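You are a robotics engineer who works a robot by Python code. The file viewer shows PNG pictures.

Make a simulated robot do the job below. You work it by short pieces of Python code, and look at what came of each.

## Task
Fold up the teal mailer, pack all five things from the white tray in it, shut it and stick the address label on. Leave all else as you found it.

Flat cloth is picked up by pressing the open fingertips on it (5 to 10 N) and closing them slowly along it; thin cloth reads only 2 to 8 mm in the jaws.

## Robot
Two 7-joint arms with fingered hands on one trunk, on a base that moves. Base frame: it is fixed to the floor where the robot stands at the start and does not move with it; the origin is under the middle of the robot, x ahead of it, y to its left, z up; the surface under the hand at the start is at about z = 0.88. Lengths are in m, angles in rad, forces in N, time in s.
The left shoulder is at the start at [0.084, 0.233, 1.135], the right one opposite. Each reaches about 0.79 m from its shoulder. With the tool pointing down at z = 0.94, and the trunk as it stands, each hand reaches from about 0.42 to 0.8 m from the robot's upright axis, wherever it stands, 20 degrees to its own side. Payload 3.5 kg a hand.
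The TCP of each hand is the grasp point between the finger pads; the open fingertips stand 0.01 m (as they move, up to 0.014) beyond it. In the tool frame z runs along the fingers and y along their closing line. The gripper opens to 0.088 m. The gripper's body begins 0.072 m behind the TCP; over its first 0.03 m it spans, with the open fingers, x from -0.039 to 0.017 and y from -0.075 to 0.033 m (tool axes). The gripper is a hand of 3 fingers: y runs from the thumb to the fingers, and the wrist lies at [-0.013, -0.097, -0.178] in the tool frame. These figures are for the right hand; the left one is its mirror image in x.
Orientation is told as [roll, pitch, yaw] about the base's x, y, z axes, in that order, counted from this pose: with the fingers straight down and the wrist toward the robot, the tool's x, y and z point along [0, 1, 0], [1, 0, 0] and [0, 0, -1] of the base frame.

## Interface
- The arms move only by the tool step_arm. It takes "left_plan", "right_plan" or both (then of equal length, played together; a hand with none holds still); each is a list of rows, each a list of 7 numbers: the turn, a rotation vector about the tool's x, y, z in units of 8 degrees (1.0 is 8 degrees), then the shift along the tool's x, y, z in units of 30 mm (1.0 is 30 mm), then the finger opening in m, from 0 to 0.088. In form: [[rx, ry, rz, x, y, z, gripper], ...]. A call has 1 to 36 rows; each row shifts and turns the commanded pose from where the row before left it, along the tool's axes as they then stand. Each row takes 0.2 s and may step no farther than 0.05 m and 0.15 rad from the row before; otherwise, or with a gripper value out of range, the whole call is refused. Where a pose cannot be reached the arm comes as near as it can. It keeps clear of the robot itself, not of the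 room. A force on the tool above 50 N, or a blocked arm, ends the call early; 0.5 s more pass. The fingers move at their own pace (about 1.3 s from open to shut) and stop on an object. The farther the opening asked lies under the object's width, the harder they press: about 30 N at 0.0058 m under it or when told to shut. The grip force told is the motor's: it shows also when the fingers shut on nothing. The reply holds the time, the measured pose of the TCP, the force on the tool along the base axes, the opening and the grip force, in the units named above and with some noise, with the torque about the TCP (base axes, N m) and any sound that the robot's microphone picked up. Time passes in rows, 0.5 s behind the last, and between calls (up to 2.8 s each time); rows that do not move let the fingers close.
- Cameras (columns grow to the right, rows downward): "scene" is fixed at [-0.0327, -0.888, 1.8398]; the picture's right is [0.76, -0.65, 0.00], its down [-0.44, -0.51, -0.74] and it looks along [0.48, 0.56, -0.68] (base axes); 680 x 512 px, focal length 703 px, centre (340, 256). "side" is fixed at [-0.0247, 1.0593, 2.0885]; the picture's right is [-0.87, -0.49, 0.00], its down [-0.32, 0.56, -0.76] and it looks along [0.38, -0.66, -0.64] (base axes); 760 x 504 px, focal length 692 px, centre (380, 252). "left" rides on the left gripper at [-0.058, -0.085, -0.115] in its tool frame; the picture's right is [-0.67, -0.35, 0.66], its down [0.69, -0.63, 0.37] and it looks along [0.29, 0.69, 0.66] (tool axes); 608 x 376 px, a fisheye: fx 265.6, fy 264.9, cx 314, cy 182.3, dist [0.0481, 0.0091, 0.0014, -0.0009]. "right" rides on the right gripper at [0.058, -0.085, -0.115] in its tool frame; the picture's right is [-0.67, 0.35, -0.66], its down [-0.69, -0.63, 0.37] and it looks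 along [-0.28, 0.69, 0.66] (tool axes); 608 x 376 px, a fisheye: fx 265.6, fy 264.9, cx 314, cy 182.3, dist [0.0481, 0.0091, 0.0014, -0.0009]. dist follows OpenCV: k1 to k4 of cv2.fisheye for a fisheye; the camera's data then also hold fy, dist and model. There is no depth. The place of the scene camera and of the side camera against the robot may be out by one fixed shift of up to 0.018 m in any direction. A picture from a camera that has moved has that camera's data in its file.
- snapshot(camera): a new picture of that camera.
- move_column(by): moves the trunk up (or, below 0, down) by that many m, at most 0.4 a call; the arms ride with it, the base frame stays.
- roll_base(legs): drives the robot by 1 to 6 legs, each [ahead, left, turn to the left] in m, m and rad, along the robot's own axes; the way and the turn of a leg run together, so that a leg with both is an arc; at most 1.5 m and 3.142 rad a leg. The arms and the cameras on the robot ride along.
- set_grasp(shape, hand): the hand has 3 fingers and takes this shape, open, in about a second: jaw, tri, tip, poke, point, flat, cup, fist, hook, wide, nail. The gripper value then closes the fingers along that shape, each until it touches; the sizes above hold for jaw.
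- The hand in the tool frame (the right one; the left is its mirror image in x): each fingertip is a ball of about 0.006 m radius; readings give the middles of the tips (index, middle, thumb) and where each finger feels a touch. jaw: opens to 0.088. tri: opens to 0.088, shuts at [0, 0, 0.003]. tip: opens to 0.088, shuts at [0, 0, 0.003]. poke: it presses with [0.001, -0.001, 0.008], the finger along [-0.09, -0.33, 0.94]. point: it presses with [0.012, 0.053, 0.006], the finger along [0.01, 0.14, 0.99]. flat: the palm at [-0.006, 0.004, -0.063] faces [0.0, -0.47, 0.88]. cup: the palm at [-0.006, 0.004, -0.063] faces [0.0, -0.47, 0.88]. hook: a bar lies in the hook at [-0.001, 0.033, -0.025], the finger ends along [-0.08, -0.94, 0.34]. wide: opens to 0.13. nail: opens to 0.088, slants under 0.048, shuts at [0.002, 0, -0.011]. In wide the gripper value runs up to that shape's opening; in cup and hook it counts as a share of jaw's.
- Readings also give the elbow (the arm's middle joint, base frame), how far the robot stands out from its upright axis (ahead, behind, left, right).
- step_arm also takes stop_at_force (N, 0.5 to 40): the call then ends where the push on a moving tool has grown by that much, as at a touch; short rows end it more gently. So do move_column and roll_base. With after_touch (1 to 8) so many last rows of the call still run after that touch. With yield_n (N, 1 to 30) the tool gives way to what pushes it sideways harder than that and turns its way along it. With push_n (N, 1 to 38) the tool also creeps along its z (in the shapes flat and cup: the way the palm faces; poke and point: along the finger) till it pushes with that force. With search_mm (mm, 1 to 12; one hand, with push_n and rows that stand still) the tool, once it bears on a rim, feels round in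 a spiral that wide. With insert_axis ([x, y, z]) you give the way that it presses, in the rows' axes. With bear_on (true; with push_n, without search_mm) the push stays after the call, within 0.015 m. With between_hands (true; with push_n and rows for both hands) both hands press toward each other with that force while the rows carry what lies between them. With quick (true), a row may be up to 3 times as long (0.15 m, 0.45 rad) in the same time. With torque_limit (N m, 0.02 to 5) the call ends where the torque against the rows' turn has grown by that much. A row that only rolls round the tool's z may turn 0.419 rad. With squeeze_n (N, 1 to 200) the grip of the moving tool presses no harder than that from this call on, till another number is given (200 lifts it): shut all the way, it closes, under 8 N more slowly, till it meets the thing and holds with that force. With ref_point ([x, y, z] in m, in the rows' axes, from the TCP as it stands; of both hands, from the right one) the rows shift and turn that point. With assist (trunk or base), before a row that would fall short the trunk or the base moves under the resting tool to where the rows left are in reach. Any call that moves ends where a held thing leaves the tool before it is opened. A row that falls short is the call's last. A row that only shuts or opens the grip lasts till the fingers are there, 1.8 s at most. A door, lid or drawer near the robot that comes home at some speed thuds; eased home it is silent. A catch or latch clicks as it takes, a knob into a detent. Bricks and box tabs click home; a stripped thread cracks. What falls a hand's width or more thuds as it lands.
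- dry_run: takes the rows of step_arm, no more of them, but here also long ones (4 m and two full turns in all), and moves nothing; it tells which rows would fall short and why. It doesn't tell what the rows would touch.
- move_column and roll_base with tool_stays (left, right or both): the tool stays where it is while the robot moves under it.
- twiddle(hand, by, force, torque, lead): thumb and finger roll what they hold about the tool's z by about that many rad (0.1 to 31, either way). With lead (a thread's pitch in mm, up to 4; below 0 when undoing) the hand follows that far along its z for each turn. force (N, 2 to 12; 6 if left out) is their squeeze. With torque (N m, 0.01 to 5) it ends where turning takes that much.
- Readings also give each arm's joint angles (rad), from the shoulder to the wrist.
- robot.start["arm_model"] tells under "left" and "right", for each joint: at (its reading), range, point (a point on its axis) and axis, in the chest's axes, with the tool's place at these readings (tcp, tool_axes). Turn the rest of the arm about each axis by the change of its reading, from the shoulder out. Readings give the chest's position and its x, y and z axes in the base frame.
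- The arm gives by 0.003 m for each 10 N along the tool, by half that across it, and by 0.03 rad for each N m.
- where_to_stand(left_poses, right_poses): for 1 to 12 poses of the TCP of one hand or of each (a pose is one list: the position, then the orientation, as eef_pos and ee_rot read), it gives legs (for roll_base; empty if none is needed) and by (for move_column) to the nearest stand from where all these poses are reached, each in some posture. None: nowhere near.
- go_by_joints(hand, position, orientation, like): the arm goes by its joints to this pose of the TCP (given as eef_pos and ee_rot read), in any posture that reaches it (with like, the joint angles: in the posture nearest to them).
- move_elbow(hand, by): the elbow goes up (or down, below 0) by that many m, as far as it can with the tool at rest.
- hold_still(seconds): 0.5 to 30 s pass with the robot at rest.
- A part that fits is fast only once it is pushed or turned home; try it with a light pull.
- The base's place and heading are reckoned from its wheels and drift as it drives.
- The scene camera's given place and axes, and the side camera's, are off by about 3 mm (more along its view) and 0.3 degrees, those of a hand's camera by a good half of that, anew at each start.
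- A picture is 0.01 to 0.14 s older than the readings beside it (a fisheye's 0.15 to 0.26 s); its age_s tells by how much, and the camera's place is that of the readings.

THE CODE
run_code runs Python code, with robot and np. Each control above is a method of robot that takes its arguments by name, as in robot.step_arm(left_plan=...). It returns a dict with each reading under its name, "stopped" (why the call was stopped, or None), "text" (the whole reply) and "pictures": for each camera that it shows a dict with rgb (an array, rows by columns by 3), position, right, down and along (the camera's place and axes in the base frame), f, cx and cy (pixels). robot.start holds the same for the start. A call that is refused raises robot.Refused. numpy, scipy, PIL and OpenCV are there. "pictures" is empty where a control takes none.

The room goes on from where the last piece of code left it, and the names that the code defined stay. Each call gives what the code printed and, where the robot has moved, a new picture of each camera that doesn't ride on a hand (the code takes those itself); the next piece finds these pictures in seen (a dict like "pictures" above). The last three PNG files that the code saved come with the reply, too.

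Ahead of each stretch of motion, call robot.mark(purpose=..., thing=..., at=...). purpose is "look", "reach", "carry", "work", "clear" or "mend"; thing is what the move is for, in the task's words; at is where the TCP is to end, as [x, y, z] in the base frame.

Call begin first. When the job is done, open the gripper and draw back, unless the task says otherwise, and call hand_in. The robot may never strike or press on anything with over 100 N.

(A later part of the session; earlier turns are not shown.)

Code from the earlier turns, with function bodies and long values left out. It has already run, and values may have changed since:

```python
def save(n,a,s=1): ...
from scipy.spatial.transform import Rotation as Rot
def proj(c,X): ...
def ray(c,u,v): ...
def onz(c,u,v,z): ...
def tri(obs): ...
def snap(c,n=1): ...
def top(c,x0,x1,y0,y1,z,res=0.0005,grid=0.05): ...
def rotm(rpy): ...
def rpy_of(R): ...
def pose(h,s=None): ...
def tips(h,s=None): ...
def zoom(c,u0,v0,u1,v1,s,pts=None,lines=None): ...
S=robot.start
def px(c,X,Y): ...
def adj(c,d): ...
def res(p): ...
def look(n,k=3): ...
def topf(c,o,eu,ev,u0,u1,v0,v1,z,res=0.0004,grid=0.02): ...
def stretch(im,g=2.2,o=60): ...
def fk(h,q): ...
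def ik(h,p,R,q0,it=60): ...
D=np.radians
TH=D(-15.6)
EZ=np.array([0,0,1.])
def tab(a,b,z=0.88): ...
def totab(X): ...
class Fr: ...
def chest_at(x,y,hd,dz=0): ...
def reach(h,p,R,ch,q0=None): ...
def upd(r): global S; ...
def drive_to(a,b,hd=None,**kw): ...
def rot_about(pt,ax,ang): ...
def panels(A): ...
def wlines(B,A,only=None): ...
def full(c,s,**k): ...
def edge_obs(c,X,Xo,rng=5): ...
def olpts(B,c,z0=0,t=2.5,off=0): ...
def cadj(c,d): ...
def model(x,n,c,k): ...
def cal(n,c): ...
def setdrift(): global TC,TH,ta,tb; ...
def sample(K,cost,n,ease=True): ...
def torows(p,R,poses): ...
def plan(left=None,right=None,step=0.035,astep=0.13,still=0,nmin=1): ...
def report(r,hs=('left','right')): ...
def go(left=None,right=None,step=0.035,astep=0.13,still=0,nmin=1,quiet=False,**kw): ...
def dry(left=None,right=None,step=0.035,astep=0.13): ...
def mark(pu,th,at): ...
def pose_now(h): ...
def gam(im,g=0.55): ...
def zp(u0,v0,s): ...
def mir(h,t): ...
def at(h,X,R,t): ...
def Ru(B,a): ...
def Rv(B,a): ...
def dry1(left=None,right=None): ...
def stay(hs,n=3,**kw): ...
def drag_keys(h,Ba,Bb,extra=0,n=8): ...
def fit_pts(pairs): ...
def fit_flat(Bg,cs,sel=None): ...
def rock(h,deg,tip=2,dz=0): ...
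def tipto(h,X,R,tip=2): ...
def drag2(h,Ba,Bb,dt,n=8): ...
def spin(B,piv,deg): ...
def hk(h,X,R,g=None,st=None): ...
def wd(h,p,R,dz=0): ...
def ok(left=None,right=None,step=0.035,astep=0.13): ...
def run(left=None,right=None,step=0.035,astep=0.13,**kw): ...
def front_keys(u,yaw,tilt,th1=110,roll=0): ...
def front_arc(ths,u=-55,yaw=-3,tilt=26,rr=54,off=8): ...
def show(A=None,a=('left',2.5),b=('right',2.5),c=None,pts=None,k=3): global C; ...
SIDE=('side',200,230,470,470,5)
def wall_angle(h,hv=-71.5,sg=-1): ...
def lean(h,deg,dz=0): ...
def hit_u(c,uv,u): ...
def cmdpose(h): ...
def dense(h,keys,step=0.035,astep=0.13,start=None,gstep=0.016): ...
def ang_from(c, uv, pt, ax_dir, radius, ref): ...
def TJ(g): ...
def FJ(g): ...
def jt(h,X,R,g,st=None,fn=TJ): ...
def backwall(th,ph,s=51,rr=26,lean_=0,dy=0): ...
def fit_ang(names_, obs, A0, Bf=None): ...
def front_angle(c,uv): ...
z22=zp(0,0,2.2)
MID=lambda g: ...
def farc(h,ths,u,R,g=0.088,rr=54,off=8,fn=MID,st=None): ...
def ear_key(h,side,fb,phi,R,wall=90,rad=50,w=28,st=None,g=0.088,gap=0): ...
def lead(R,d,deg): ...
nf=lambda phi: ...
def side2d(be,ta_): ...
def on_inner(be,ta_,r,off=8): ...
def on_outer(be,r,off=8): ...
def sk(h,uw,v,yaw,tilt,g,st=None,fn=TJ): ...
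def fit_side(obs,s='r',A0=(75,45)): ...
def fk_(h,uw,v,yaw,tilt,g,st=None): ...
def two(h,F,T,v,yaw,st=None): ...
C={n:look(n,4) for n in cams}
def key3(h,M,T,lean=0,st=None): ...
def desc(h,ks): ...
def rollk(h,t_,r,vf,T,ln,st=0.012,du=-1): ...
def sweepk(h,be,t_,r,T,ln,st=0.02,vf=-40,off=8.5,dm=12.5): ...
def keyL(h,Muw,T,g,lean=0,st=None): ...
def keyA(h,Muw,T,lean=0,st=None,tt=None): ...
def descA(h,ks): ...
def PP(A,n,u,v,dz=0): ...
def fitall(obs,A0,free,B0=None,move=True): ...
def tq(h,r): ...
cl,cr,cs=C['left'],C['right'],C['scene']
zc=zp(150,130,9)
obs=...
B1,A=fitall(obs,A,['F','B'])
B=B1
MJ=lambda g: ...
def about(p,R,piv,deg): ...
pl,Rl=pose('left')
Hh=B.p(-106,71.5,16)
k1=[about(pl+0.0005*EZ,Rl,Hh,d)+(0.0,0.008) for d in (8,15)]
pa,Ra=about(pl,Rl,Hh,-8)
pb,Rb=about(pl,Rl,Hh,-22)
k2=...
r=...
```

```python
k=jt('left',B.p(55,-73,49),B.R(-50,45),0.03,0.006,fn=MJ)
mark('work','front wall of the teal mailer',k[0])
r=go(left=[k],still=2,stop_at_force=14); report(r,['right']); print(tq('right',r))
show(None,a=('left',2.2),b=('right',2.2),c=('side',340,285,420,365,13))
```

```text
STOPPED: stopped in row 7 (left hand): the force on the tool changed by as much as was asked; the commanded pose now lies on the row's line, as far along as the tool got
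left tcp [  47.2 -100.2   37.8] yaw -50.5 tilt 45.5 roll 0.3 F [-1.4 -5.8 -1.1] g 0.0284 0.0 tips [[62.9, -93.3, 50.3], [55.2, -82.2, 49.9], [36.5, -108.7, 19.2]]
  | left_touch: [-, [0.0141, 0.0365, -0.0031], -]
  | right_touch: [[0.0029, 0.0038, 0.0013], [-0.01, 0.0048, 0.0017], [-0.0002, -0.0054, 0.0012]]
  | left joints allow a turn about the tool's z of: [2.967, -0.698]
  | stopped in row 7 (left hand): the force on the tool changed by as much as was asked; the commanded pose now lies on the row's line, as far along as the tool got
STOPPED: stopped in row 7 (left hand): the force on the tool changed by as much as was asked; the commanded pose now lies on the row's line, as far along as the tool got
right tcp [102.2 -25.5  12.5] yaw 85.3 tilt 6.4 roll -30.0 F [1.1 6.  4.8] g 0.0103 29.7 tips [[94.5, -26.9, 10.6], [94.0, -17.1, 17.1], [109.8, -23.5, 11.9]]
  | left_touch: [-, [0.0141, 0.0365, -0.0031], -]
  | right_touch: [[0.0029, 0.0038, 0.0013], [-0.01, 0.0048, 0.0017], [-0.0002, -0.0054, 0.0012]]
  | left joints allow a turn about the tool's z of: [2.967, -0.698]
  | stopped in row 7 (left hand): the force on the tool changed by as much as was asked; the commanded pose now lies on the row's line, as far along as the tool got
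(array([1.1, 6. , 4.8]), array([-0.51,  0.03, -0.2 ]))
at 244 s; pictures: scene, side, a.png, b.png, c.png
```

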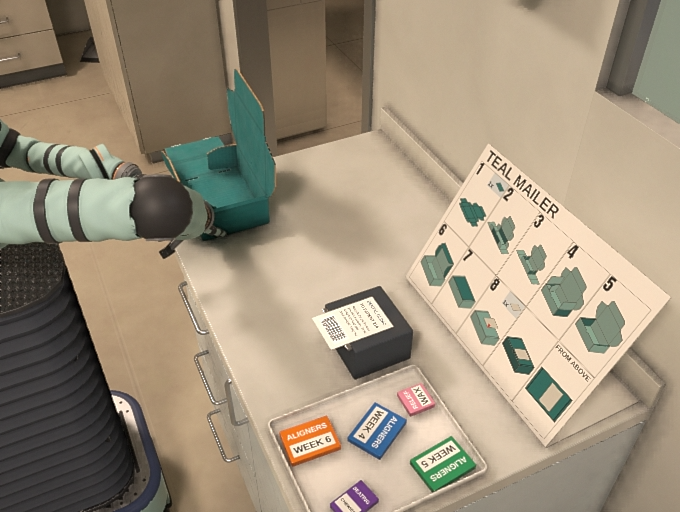

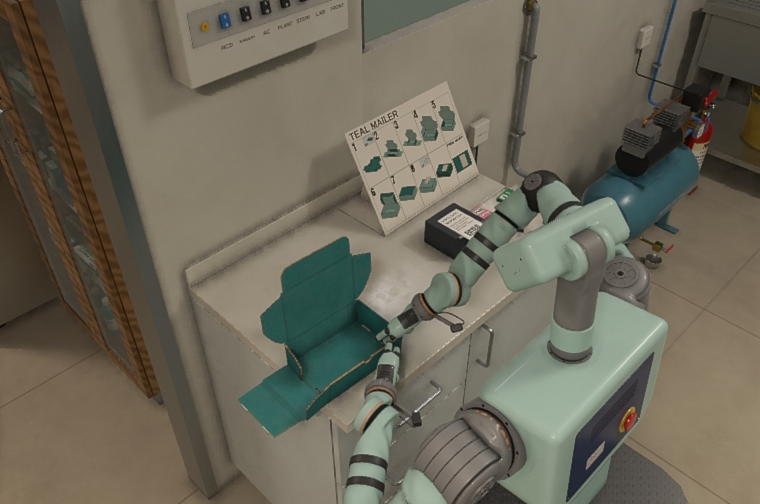

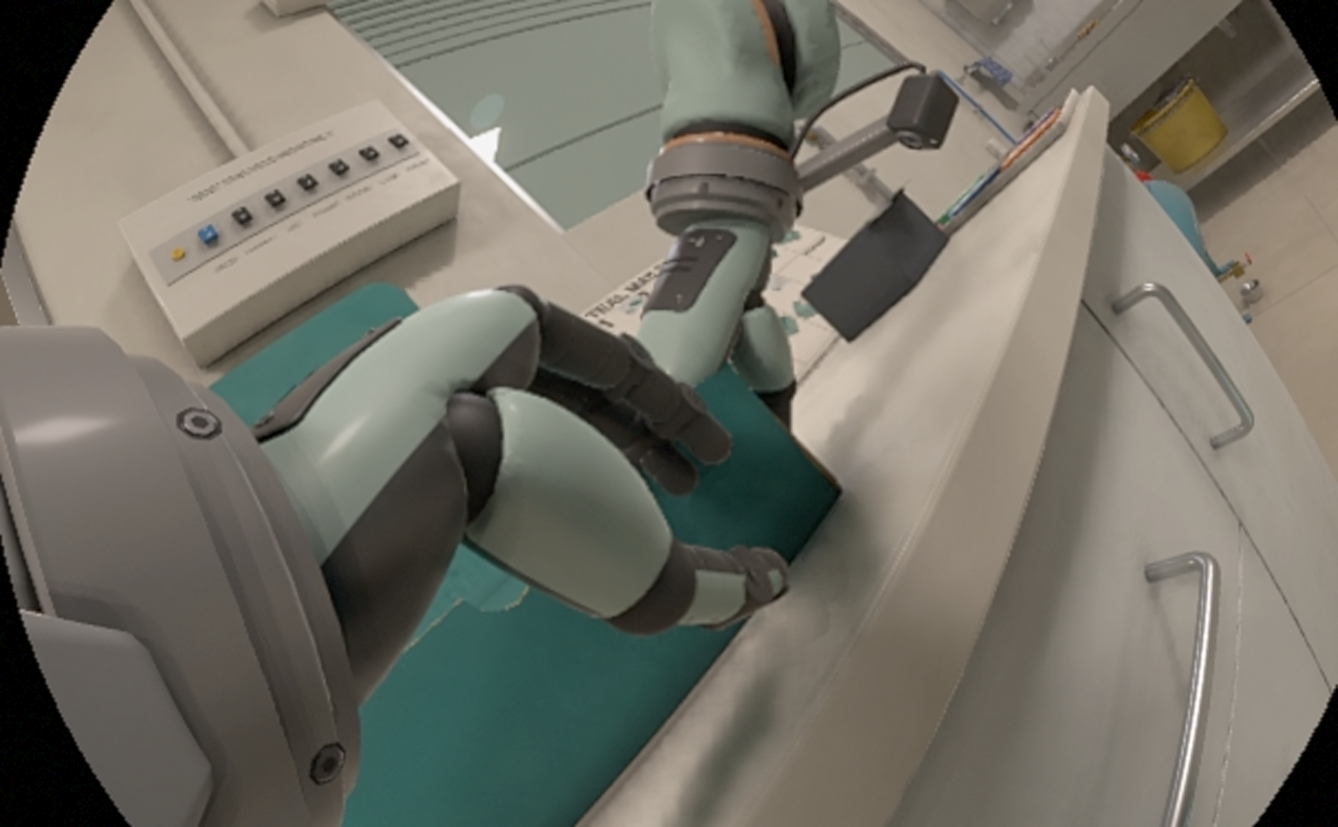

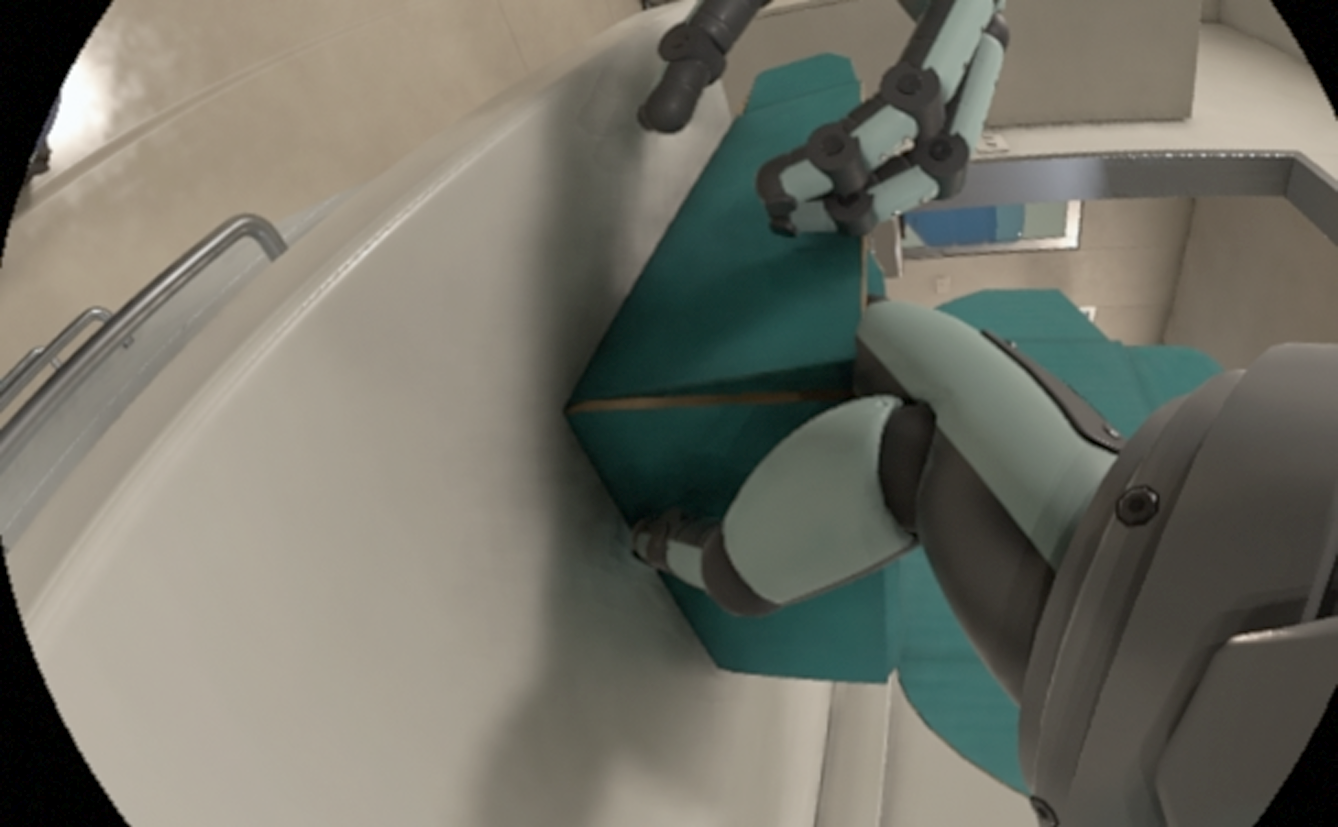

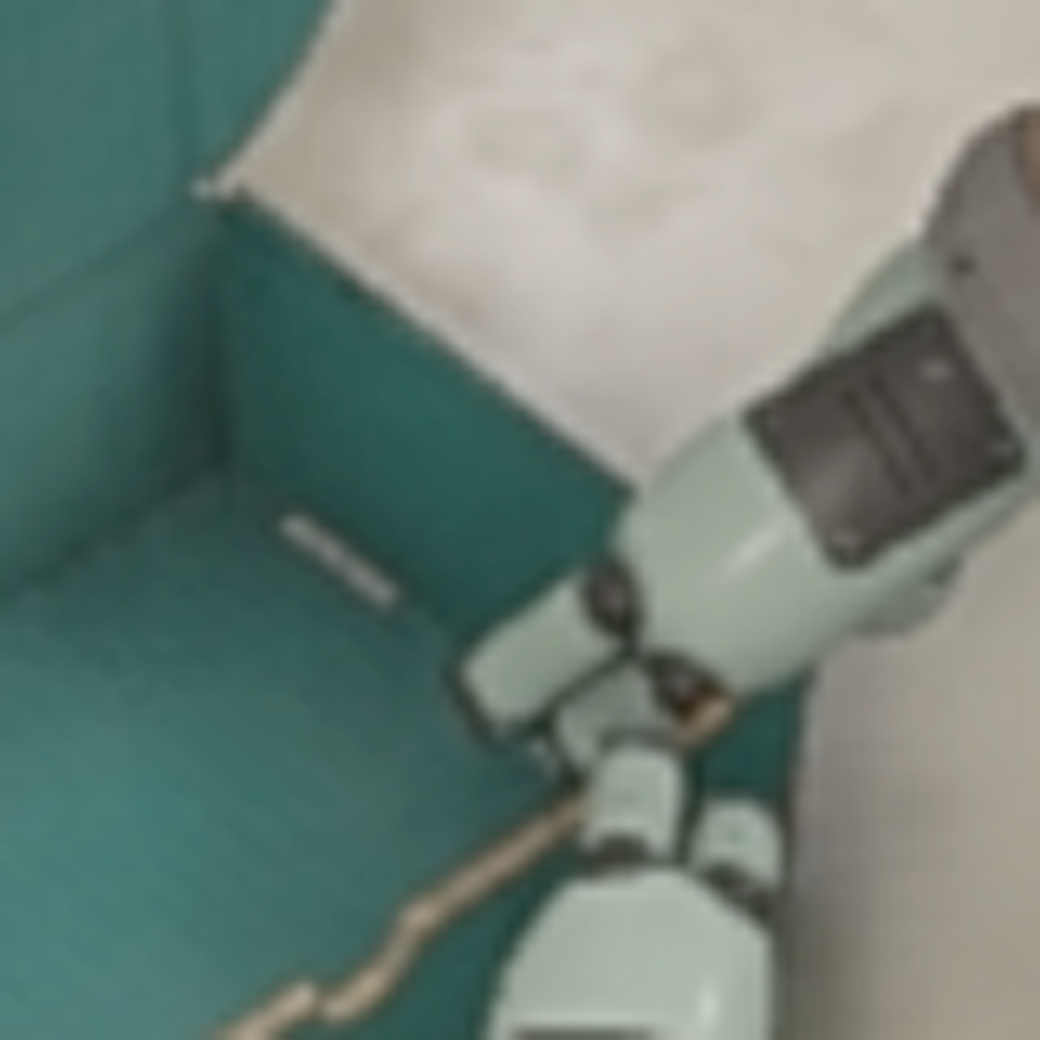

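```python
p,R=pose('right'); q=B.inv(p)
k=(B.p(q[0],q[1]-1,8.0),B.R(87,2,-6),0.0,0.01)
mark('work','right side wall of the teal mailer',k[0])
r=run(right=[k],astep=0.1,still=1); report(r,['left']); print(tq('right',r))
k=jt('left',B.p(56,-74,49),B.R(-50,45),0.03,0.003,fn=MJ)
mark('work','front wall of the teal mailer',k[0])
r=go(left=[k],still=2); report(r,['right']); print(tq('right',r))
show(None,a=('left',2.2),b=('right',2.2),c=('side',340,285,420,365,13))
```

```text
right tcp [101.9 -26.   12. ] yaw 87.5 tilt 2.1 roll -7.3 F [ 0.9  4.7 10.2] g 0.0104 29.9 tips [[94.2, -28.7, 11.7], [93.0, -17.1, 12.7], [109.0, -23.7, 11.4]]
  | left_touch: [-, [0.014, 0.0358, -0.002], -]
  | right_touch: [[0.0035, 0.0057, 0.0026], [-0.0089, 0.0053, 0.0], [-0.0017, -0.0045, 0.0008]]
  | right joints allow a turn about the tool's z of: [2.094, -3.316]
left tcp [  47.  -100.2   38.2] yaw -50.5 tilt 45.5 roll 0.3 F [-1.2 -3.1  1.4] g 0.03 0.2 tips [[62.7, -93.3, 50.7], [54.2, -82.5, 51.7], [36.3, -108.6, 19.6]]
  | left_touch: [-, [0.014, 0.0358, -0.002], -]
  | right_touch: [[0.0035, 0.0057, 0.0026], [-0.0089, 0.0053, 0.0], [-0.0017, -0.0045, 0.0008]]
  | right joints allow a turn about the tool's z of: [2.094, -3.316]
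(array([ 0.9,  4.7, 10.2]), array([ 0.13,  0.06, -0.03]))
left tcp [ 47.4 -92.5  38.4] yaw -50.1 tilt 45.3 roll 0.2 F [ 0.2 -7.1  2.3] g 0.0293 0.0 tips [[63.1, -85.5, 50.8], [54.8, -75.4, 51.2], [36.7, -101.1, 19.9]]
  | left_mean force: [-6.96, 1.93, 1.79]
  | left_touch: [-, [0.0143, 0.0353, -0.0035], -]
  | right_mean force: [5.76, -2.46, 9.94]
  | right_touch: [[0.0033, 0.0062, 0.0021], [-0.0093, 0.0053, -0.0003], [-0.0019, -0.0038, 0.0003]]
  | left joints allow a turn about the tool's z of: [2.967, -0.698]
right tcp [101.8 -26.   12. ] yaw 87.5 tilt 2.1 roll -7.3 F [0.5 5.6 9.6] g 0.0103 30.2 tips [[94.1, -28.7, 11.7], [92.9, -17.2, 12.7], [108.9, -23.7, 11.4]]
  | left_mean force: [-6.96, 1.93, 1.79]
  | left_touch: [-, [0.0143, 0.0353, -0.0035], -]
  | right_mean force: [5.76, -2.46, 9.94]
  | right_touch: [[0.0033, 0.0062, 0.0021], [-0.0093, 0.0053, -0.0003], [-0.0019, -0.0038, 0.0003]]
  | left joints allow a turn about the tool's z of: [2.967, -0.698]
(array([0.6, 6.2, 9.9]), array([ 0.06,  0.07, -0.05]))
at 247 s; pictures: scene, side, a.png, b.png, c.png
```

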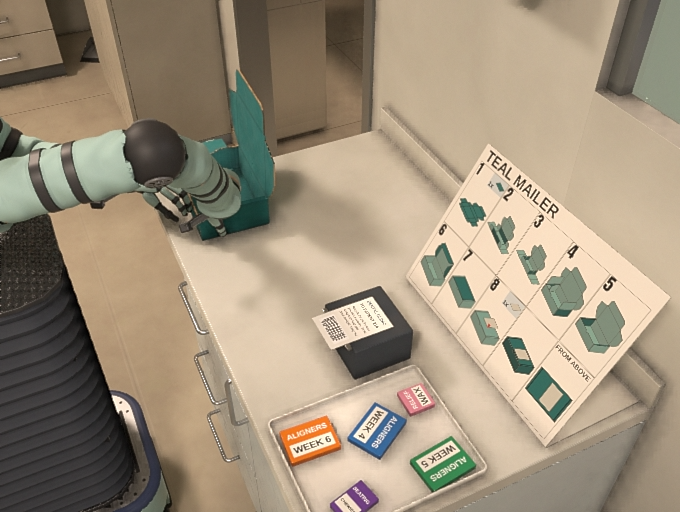

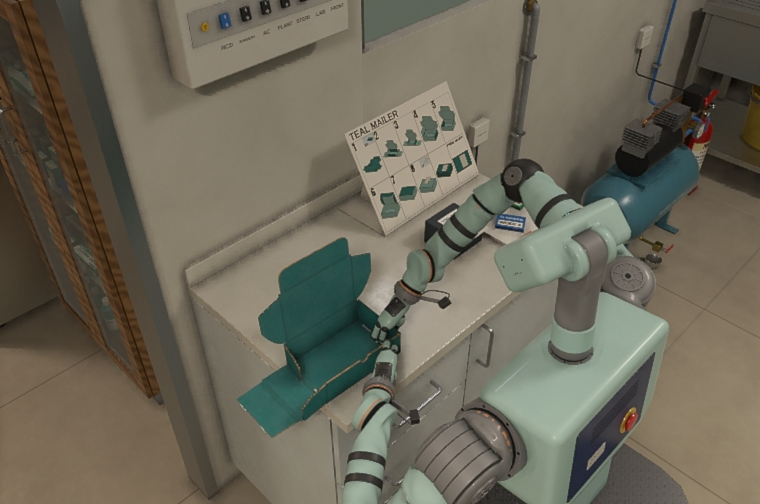

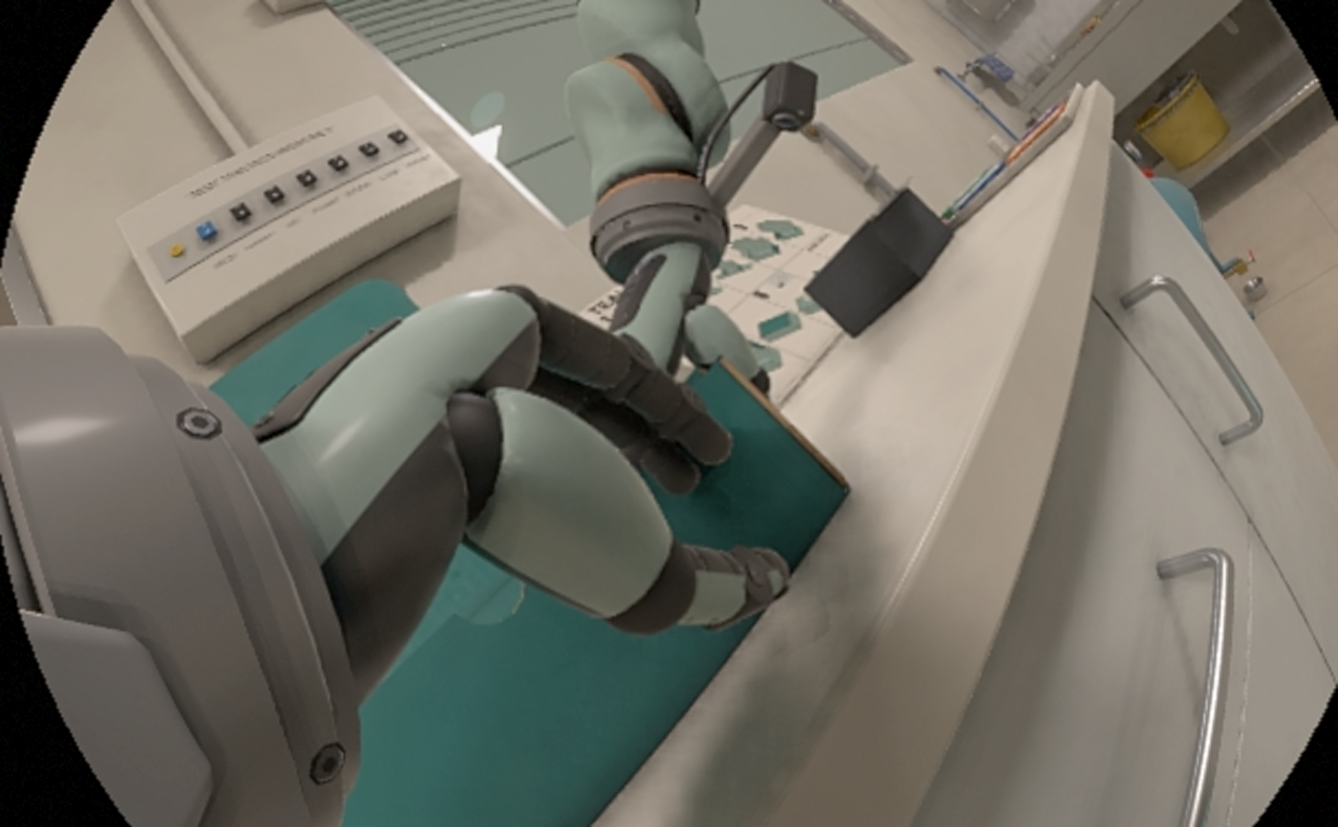

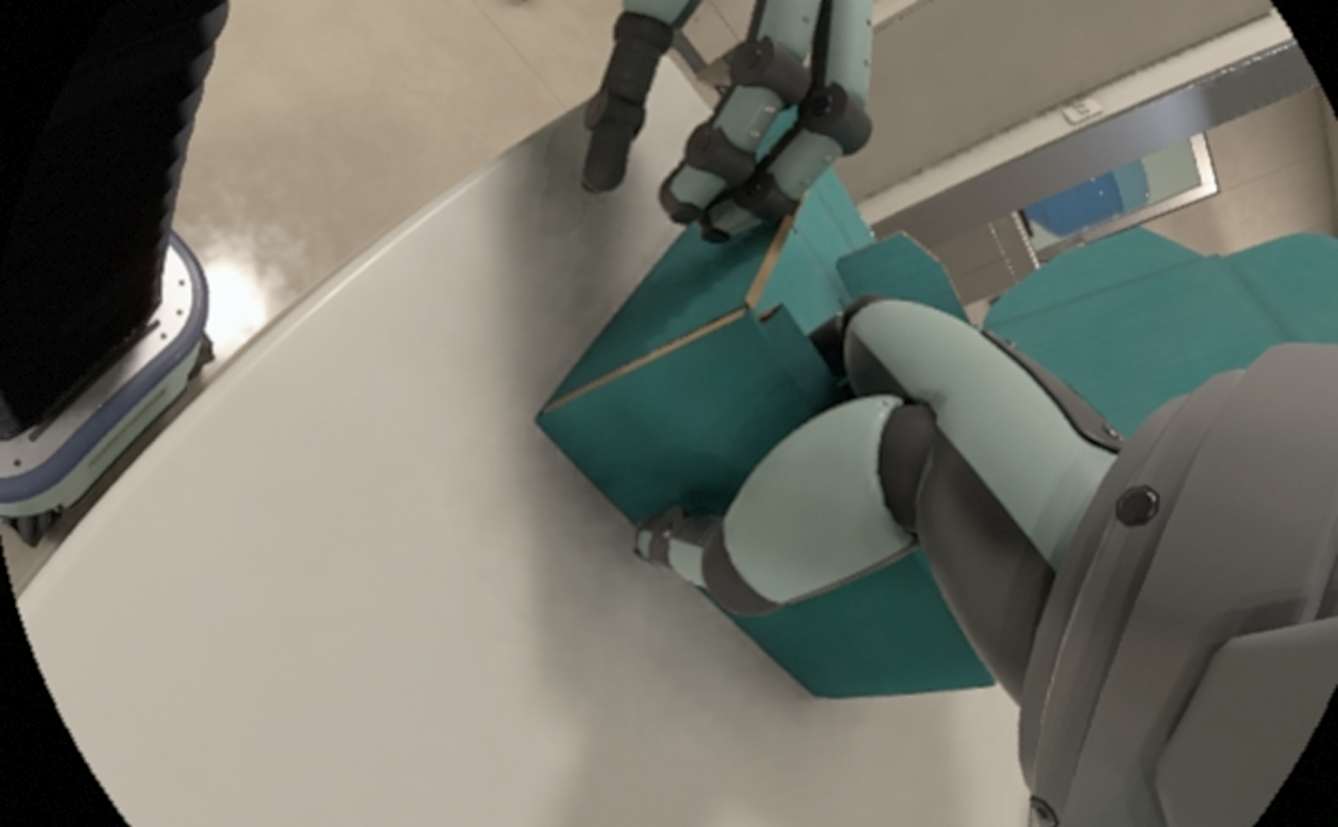

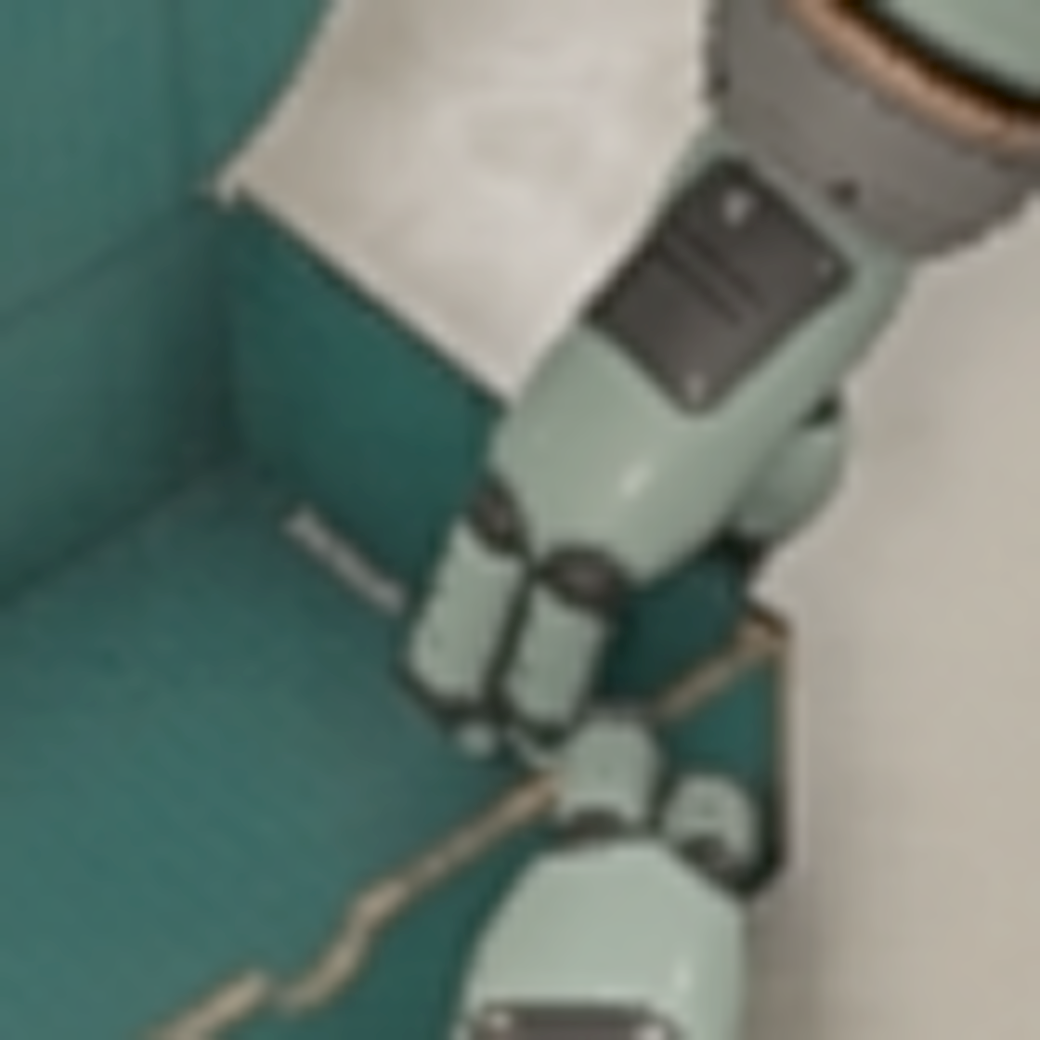

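```python
cl,cr,csd=C['left'],C['right'],C['side']; zc=zp(340,285,13)
obs=[(cr,z22(538,421),('or',108,-73,-1.5)),(cr,z22(816,696),('or',108,73,-1.5)),(cr,z22(995,684),('or',174,73,-1.5)),(cr,z22(750,314),('or',174,-73,-1.5)),(cr,z22(783,305),('sr',181,-69,-1.5)),
     (cl,z22(849,490),('or',108,-73,-1.5)),(cl,z22(723,359),('or',174,-73,-1.5)),
     (csd,(239.5,399.5),('il',-243.5,65.5,0)),(csd,(274.5,436.5),('il',-243.5,-65.5,0))]
A.update({'F':90,'B':88,'ol':0,'il':0})
B1,A=fitall(obs,A,['sr','or']); B=B1; report(S)
Rt=B.R(-90,25,8); print(Rt[:,2]@B.v)
ks=[jt('left',B.p(48,-92,55),B.R(-52,44),0.03,0.02,fn=MJ),
    jt('left',B.p(25,-82,115),B.R(-65,35),0.03,0.035,fn=MJ),
    jt('left',B.p(35,5,125),B.R(-85,27,6),0.03,0.035,fn=FJ),
    jt('left',B.p(88,36,105),Rt,0.03,0.025,fn=FJ),
    jt('left',B.p(102.5,36,86),Rt,0.03,0.015,fn=FJ)]
desc('left',ks); print(ok(left=ks+[jt('left',B.p(102.5,36,62),Rt,0.03,0.015,fn=FJ)]))
```

```text
shift [-3.2  8.5 -1.2] {'sr': np.float64(75.3), 'or': np.float64(89.4)} res [[-3.1, 0.5], [2.7, 0.4], [2.7, 0.3], [-1.7, 1.0], [-0.1, -0.7], [-0.3, 0.9], [-2.2, 0.4], [-2.5, 0.6], [-1.7, 1.7]]
left tcp [ 52.8 -99.9  38.4] yaw -48.8 tilt 45.3 roll 0.2 F [ 0.4 -7.1  2.3] g 0.0293 0.0 tips [[68.4, -92.6, 50.8], [59.8, -82.7, 51.2], [42.3, -108.7, 19.9]]
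right tcp [105.8 -32.2  12. ] yaw 88.7 tilt 2.1 roll -7.3 F [0.3 5.6 9.6] g 0.0103 30.2 tips [[98.1, -35.1, 11.7], [96.7, -23.6, 12.7], [112.8, -29.8, 11.4]]
  | left_mean force: [-6.96, 1.93, 1.79]
  | left_touch: [-, [0.0143, 0.0353, -0.0035], -]
  | right_mean force: [5.76, -2.46, 9.94]
  | right_touch: [[0.0033, 0.0062, 0.0021], [-0.0093, 0.0053, -0.0003], [-0.0019, -0.0038, 0.0003]]
  | left joints allow a turn about the tool's z of: [2.967, -0.698]
0.13917310096006547
[ 48. -92.  55.] [  30. -118.   26.] g 0.030 yaw -52 tilt 44 roll -0 wd 0.347
[ 25. -82. 115.] [  -2. -105.   91.] g 0.030 yaw -65 tilt 35 roll 0 wd 0.338
[ 34.  12. 126.] [ -2.  -0. 106.] g 0.030 yaw -85 tilt 27 roll 6 wd 0.463
[ 88.  43. 106.] [50. 34. 87.] g 0.030 yaw -90 tilt 25 roll 8 wd 0.512
[102.  43.  87.] [65. 34. 68.] g 0.030 yaw -90 tilt 25 roll 8 wd 0.519
True
at 247 s; pictures: scene, side
```

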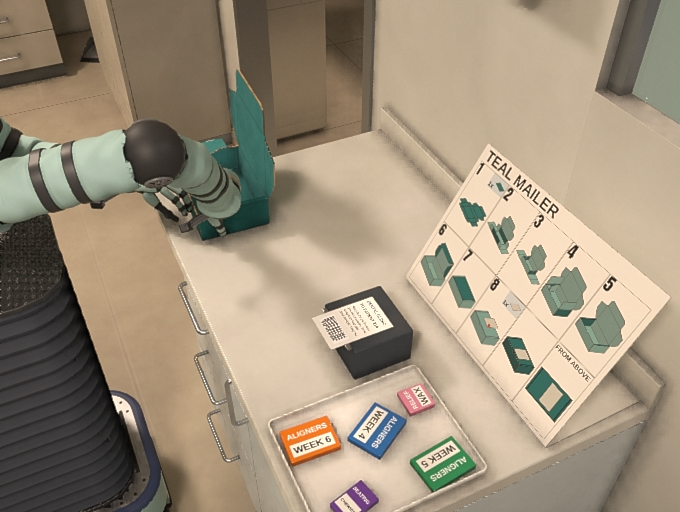

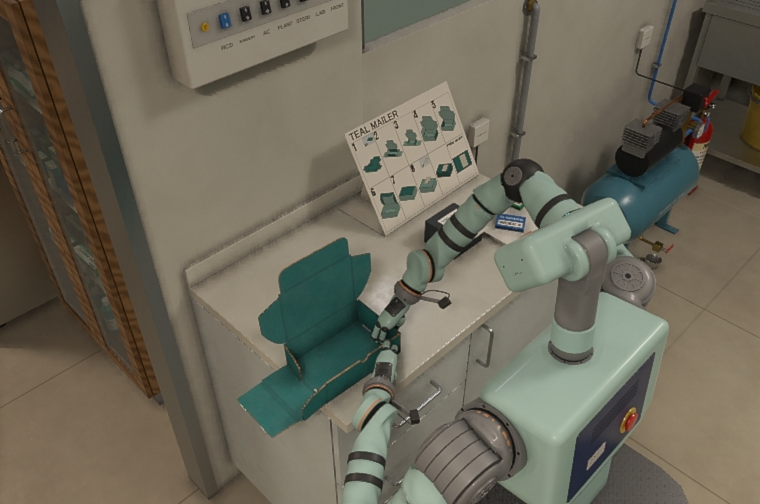

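```python
ks[0]=jt('left',B.p(50,-99,57),B.R(-52,44),0.03,0.02,fn=MJ)
ks[1]=jt('left',B.p(25,-88,118),B.R(-65,35),0.03,0.035,fn=MJ)
ks[-2]=jt('left',B.p(88,33,105),Rt,0.03,0.025,fn=FJ)
ks[-1]=jt('left',B.p(104,33,85),Rt,0.03,0.015,fn=FJ)
mark('reach','top of the right side wall of the teal mailer',ks[-1][0])
r=go(left=ks); report(r,['right'])
show(None,a=('left',2.2),b=('right',2.2),c=('side',330,275,420,365,12))
```

```text
left tcp [82.3 30.3 75.9] yaw -89.5 tilt 25.0 roll 7.0 F [-0.4 -0.6 -0.4] g 0.0294 0.1 tips [[102.4, 26.2, 81.4], [101.8, 39.2, 83.1], [63.0, 30.9, 63.3]]
  | right_touch: [[0.0039, 0.0051, 0.0038], [-0.0096, 0.0052, 0.0009], [-0.0011, -0.0037, 0.0011]]
  | left joints allow a turn about the tool's z of: [1.047, -0.349]
right tcp [105.5 -31.6  12.1] yaw 88.7 tilt 2.1 roll -7.1 F [ 1.   2.  10.1] g 0.0099 29.7 tips [[97.7, -35.1, 10.9], [96.5, -23.0, 12.8], [113.5, -30.6, 11.1]]
  | right_touch: [[0.0039, 0.0051, 0.0038], [-0.0096, 0.0052, 0.0009], [-0.0011, -0.0037, 0.0011]]
  | left joints allow a turn about the tool's z of: [1.047, -0.349]
at 250 s; pictures: scene, side, a.png, b.png, c.png
```

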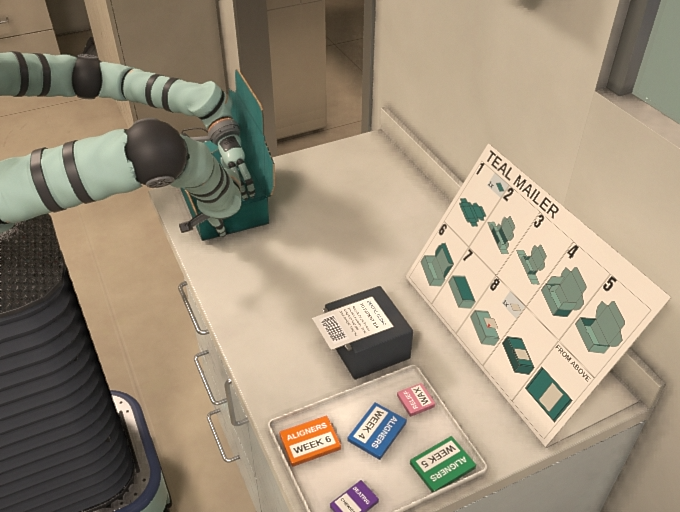

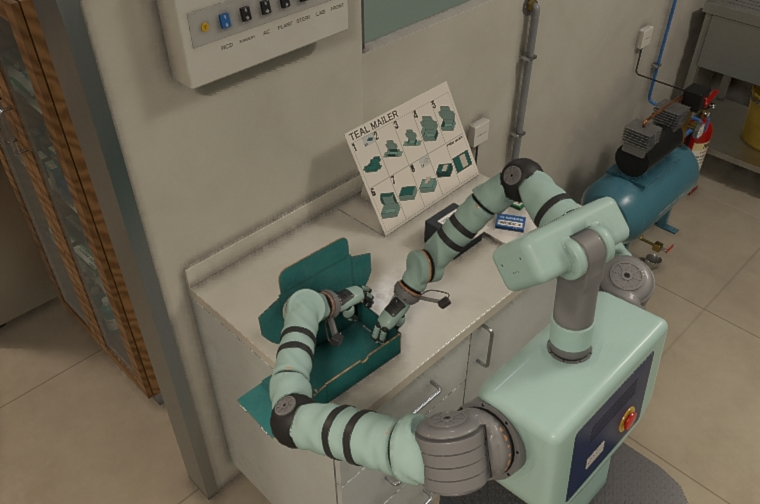

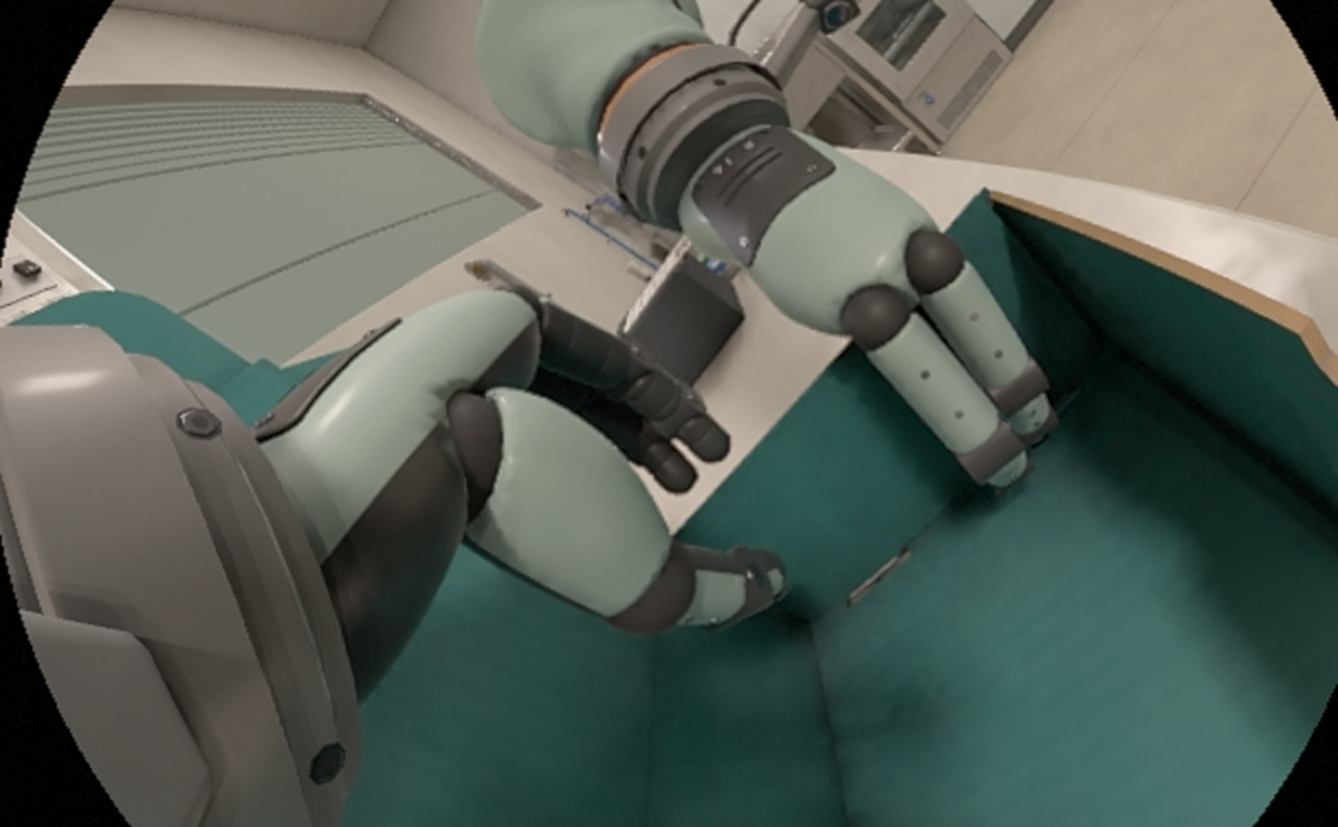

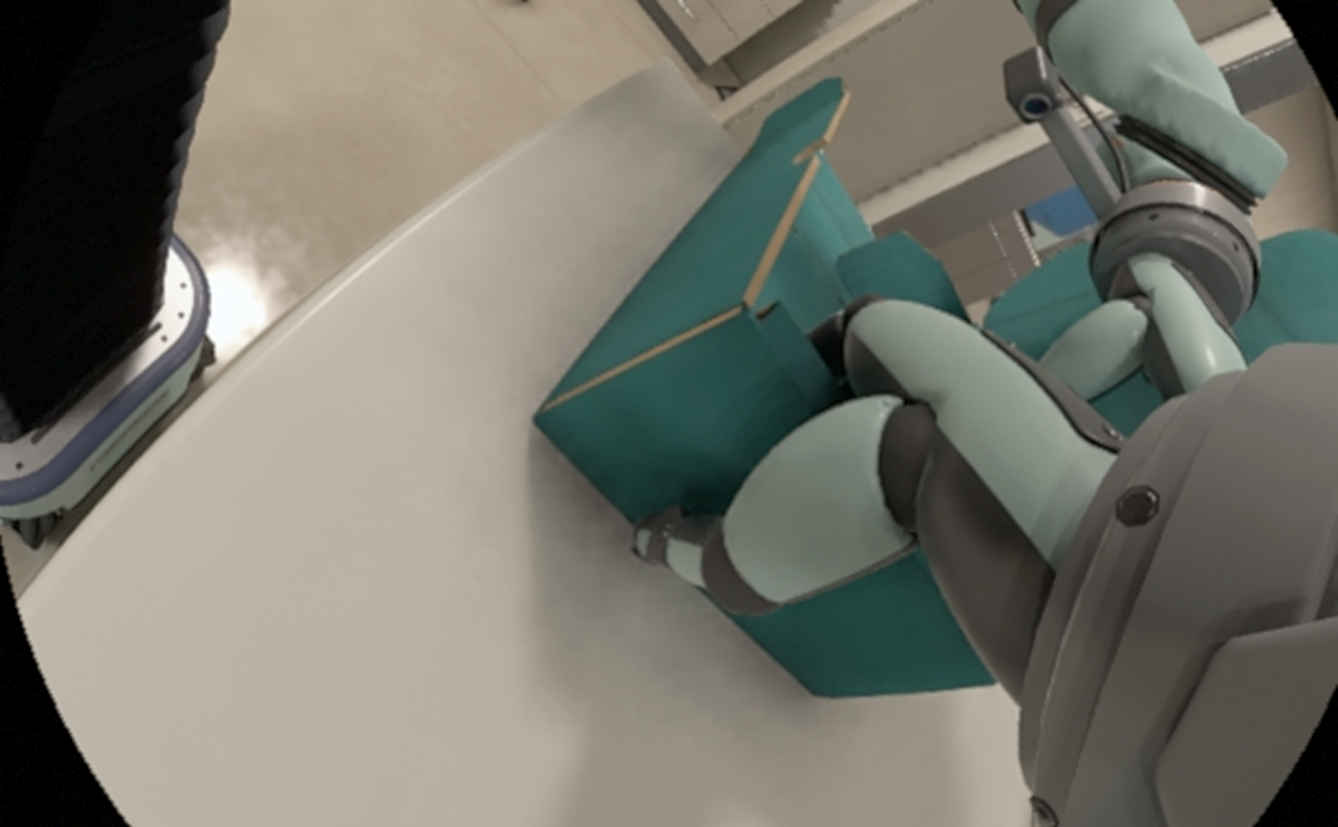

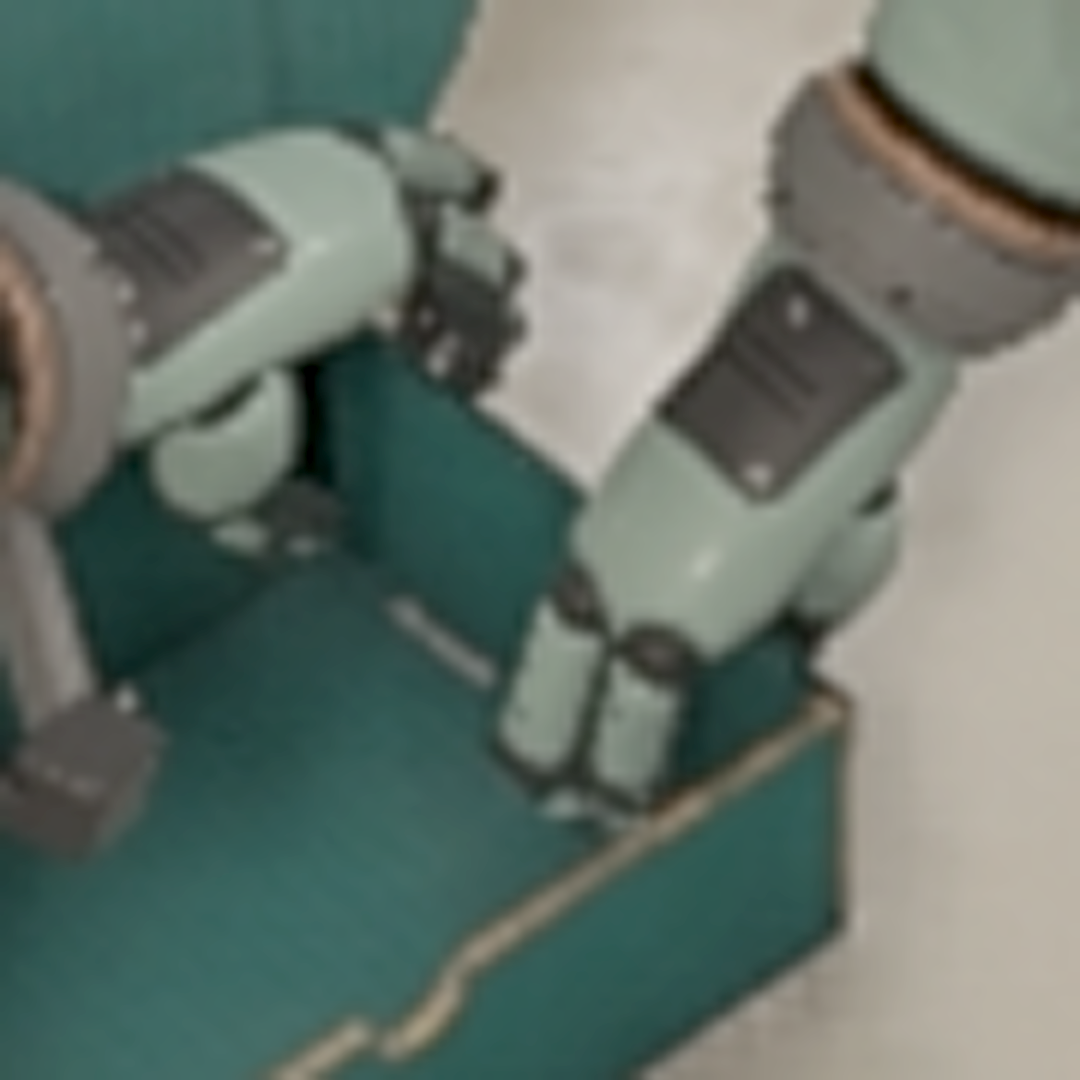

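```python
C['left']=look('left',8); save('a.png',gam(zoom(C['left'],360,230,430,290,16),0.5))
p,R=pose('left')
ks=[(p+0.002*B.u-0.004*EZ,R,0.03,0.005),(p+0.002*B.u-0.017*EZ,R,0.03,0.004)]
mark('work','top of the right side wall of the teal mailer',ks[-1][0])
r=go(left=ks,still=2); report(r,['right'])
C['left']=look('left',8); save('b.png',gam(zoom(C['left'],360,220,440,290,14),0.5)); save('c.png',gam(full(C['left'],2.2),0.6))
```

```text
left tcp [86.9 29.6 64.8] yaw -89.5 tilt 25.9 roll 7.4 F [ 2.3  0.1 13.7] g 0.0313 0.1 tips [[109.0, 25.7, 71.7], [107.3, 39.0, 72.4], [67.8, 30.1, 51.9]]
  | left_mean force: [0.05, -1.19, 13.91]
  | left_touch: [[-0.0049, 0.0196, 0.0051], [0.0081, 0.0204, 0.0079], -]
  | right_mean force: [3.92, -1.82, 9.92]
  | right_touch: [[0.0041, 0.0047, 0.0026], [-0.0089, 0.0045, 0.0005], [-0.0013, -0.0043, 0.0016]]
  | left joints allow a turn about the tool's z of: [0.873, -0.349]
right tcp [105.6 -31.8  12.1] yaw 88.7 tilt 2.0 roll -7.2 F [-0.4  4.   9.1] g 0.0099 29.9 tips [[97.8, -35.2, 10.9], [96.5, -23.1, 12.8], [113.6, -30.8, 11.1]]
  | left_mean force: [0.05, -1.19, 13.91]
  | left_touch: [[-0.0049, 0.0196, 0.0051], [0.0081, 0.0204, 0.0079], -]
  | right_mean force: [3.92, -1.82, 9.92]
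  | right_touch: [[0.0041, 0.0047, 0.0026], [-0.0089, 0.0045, 0.0005], [-0.0013, -0.0043, 0.0016]]
  | left joints allow a turn about the tool's z of: [0.873, -0.349]
at 252 s; pictures: scene, side, a.png, b.png, c.png
```

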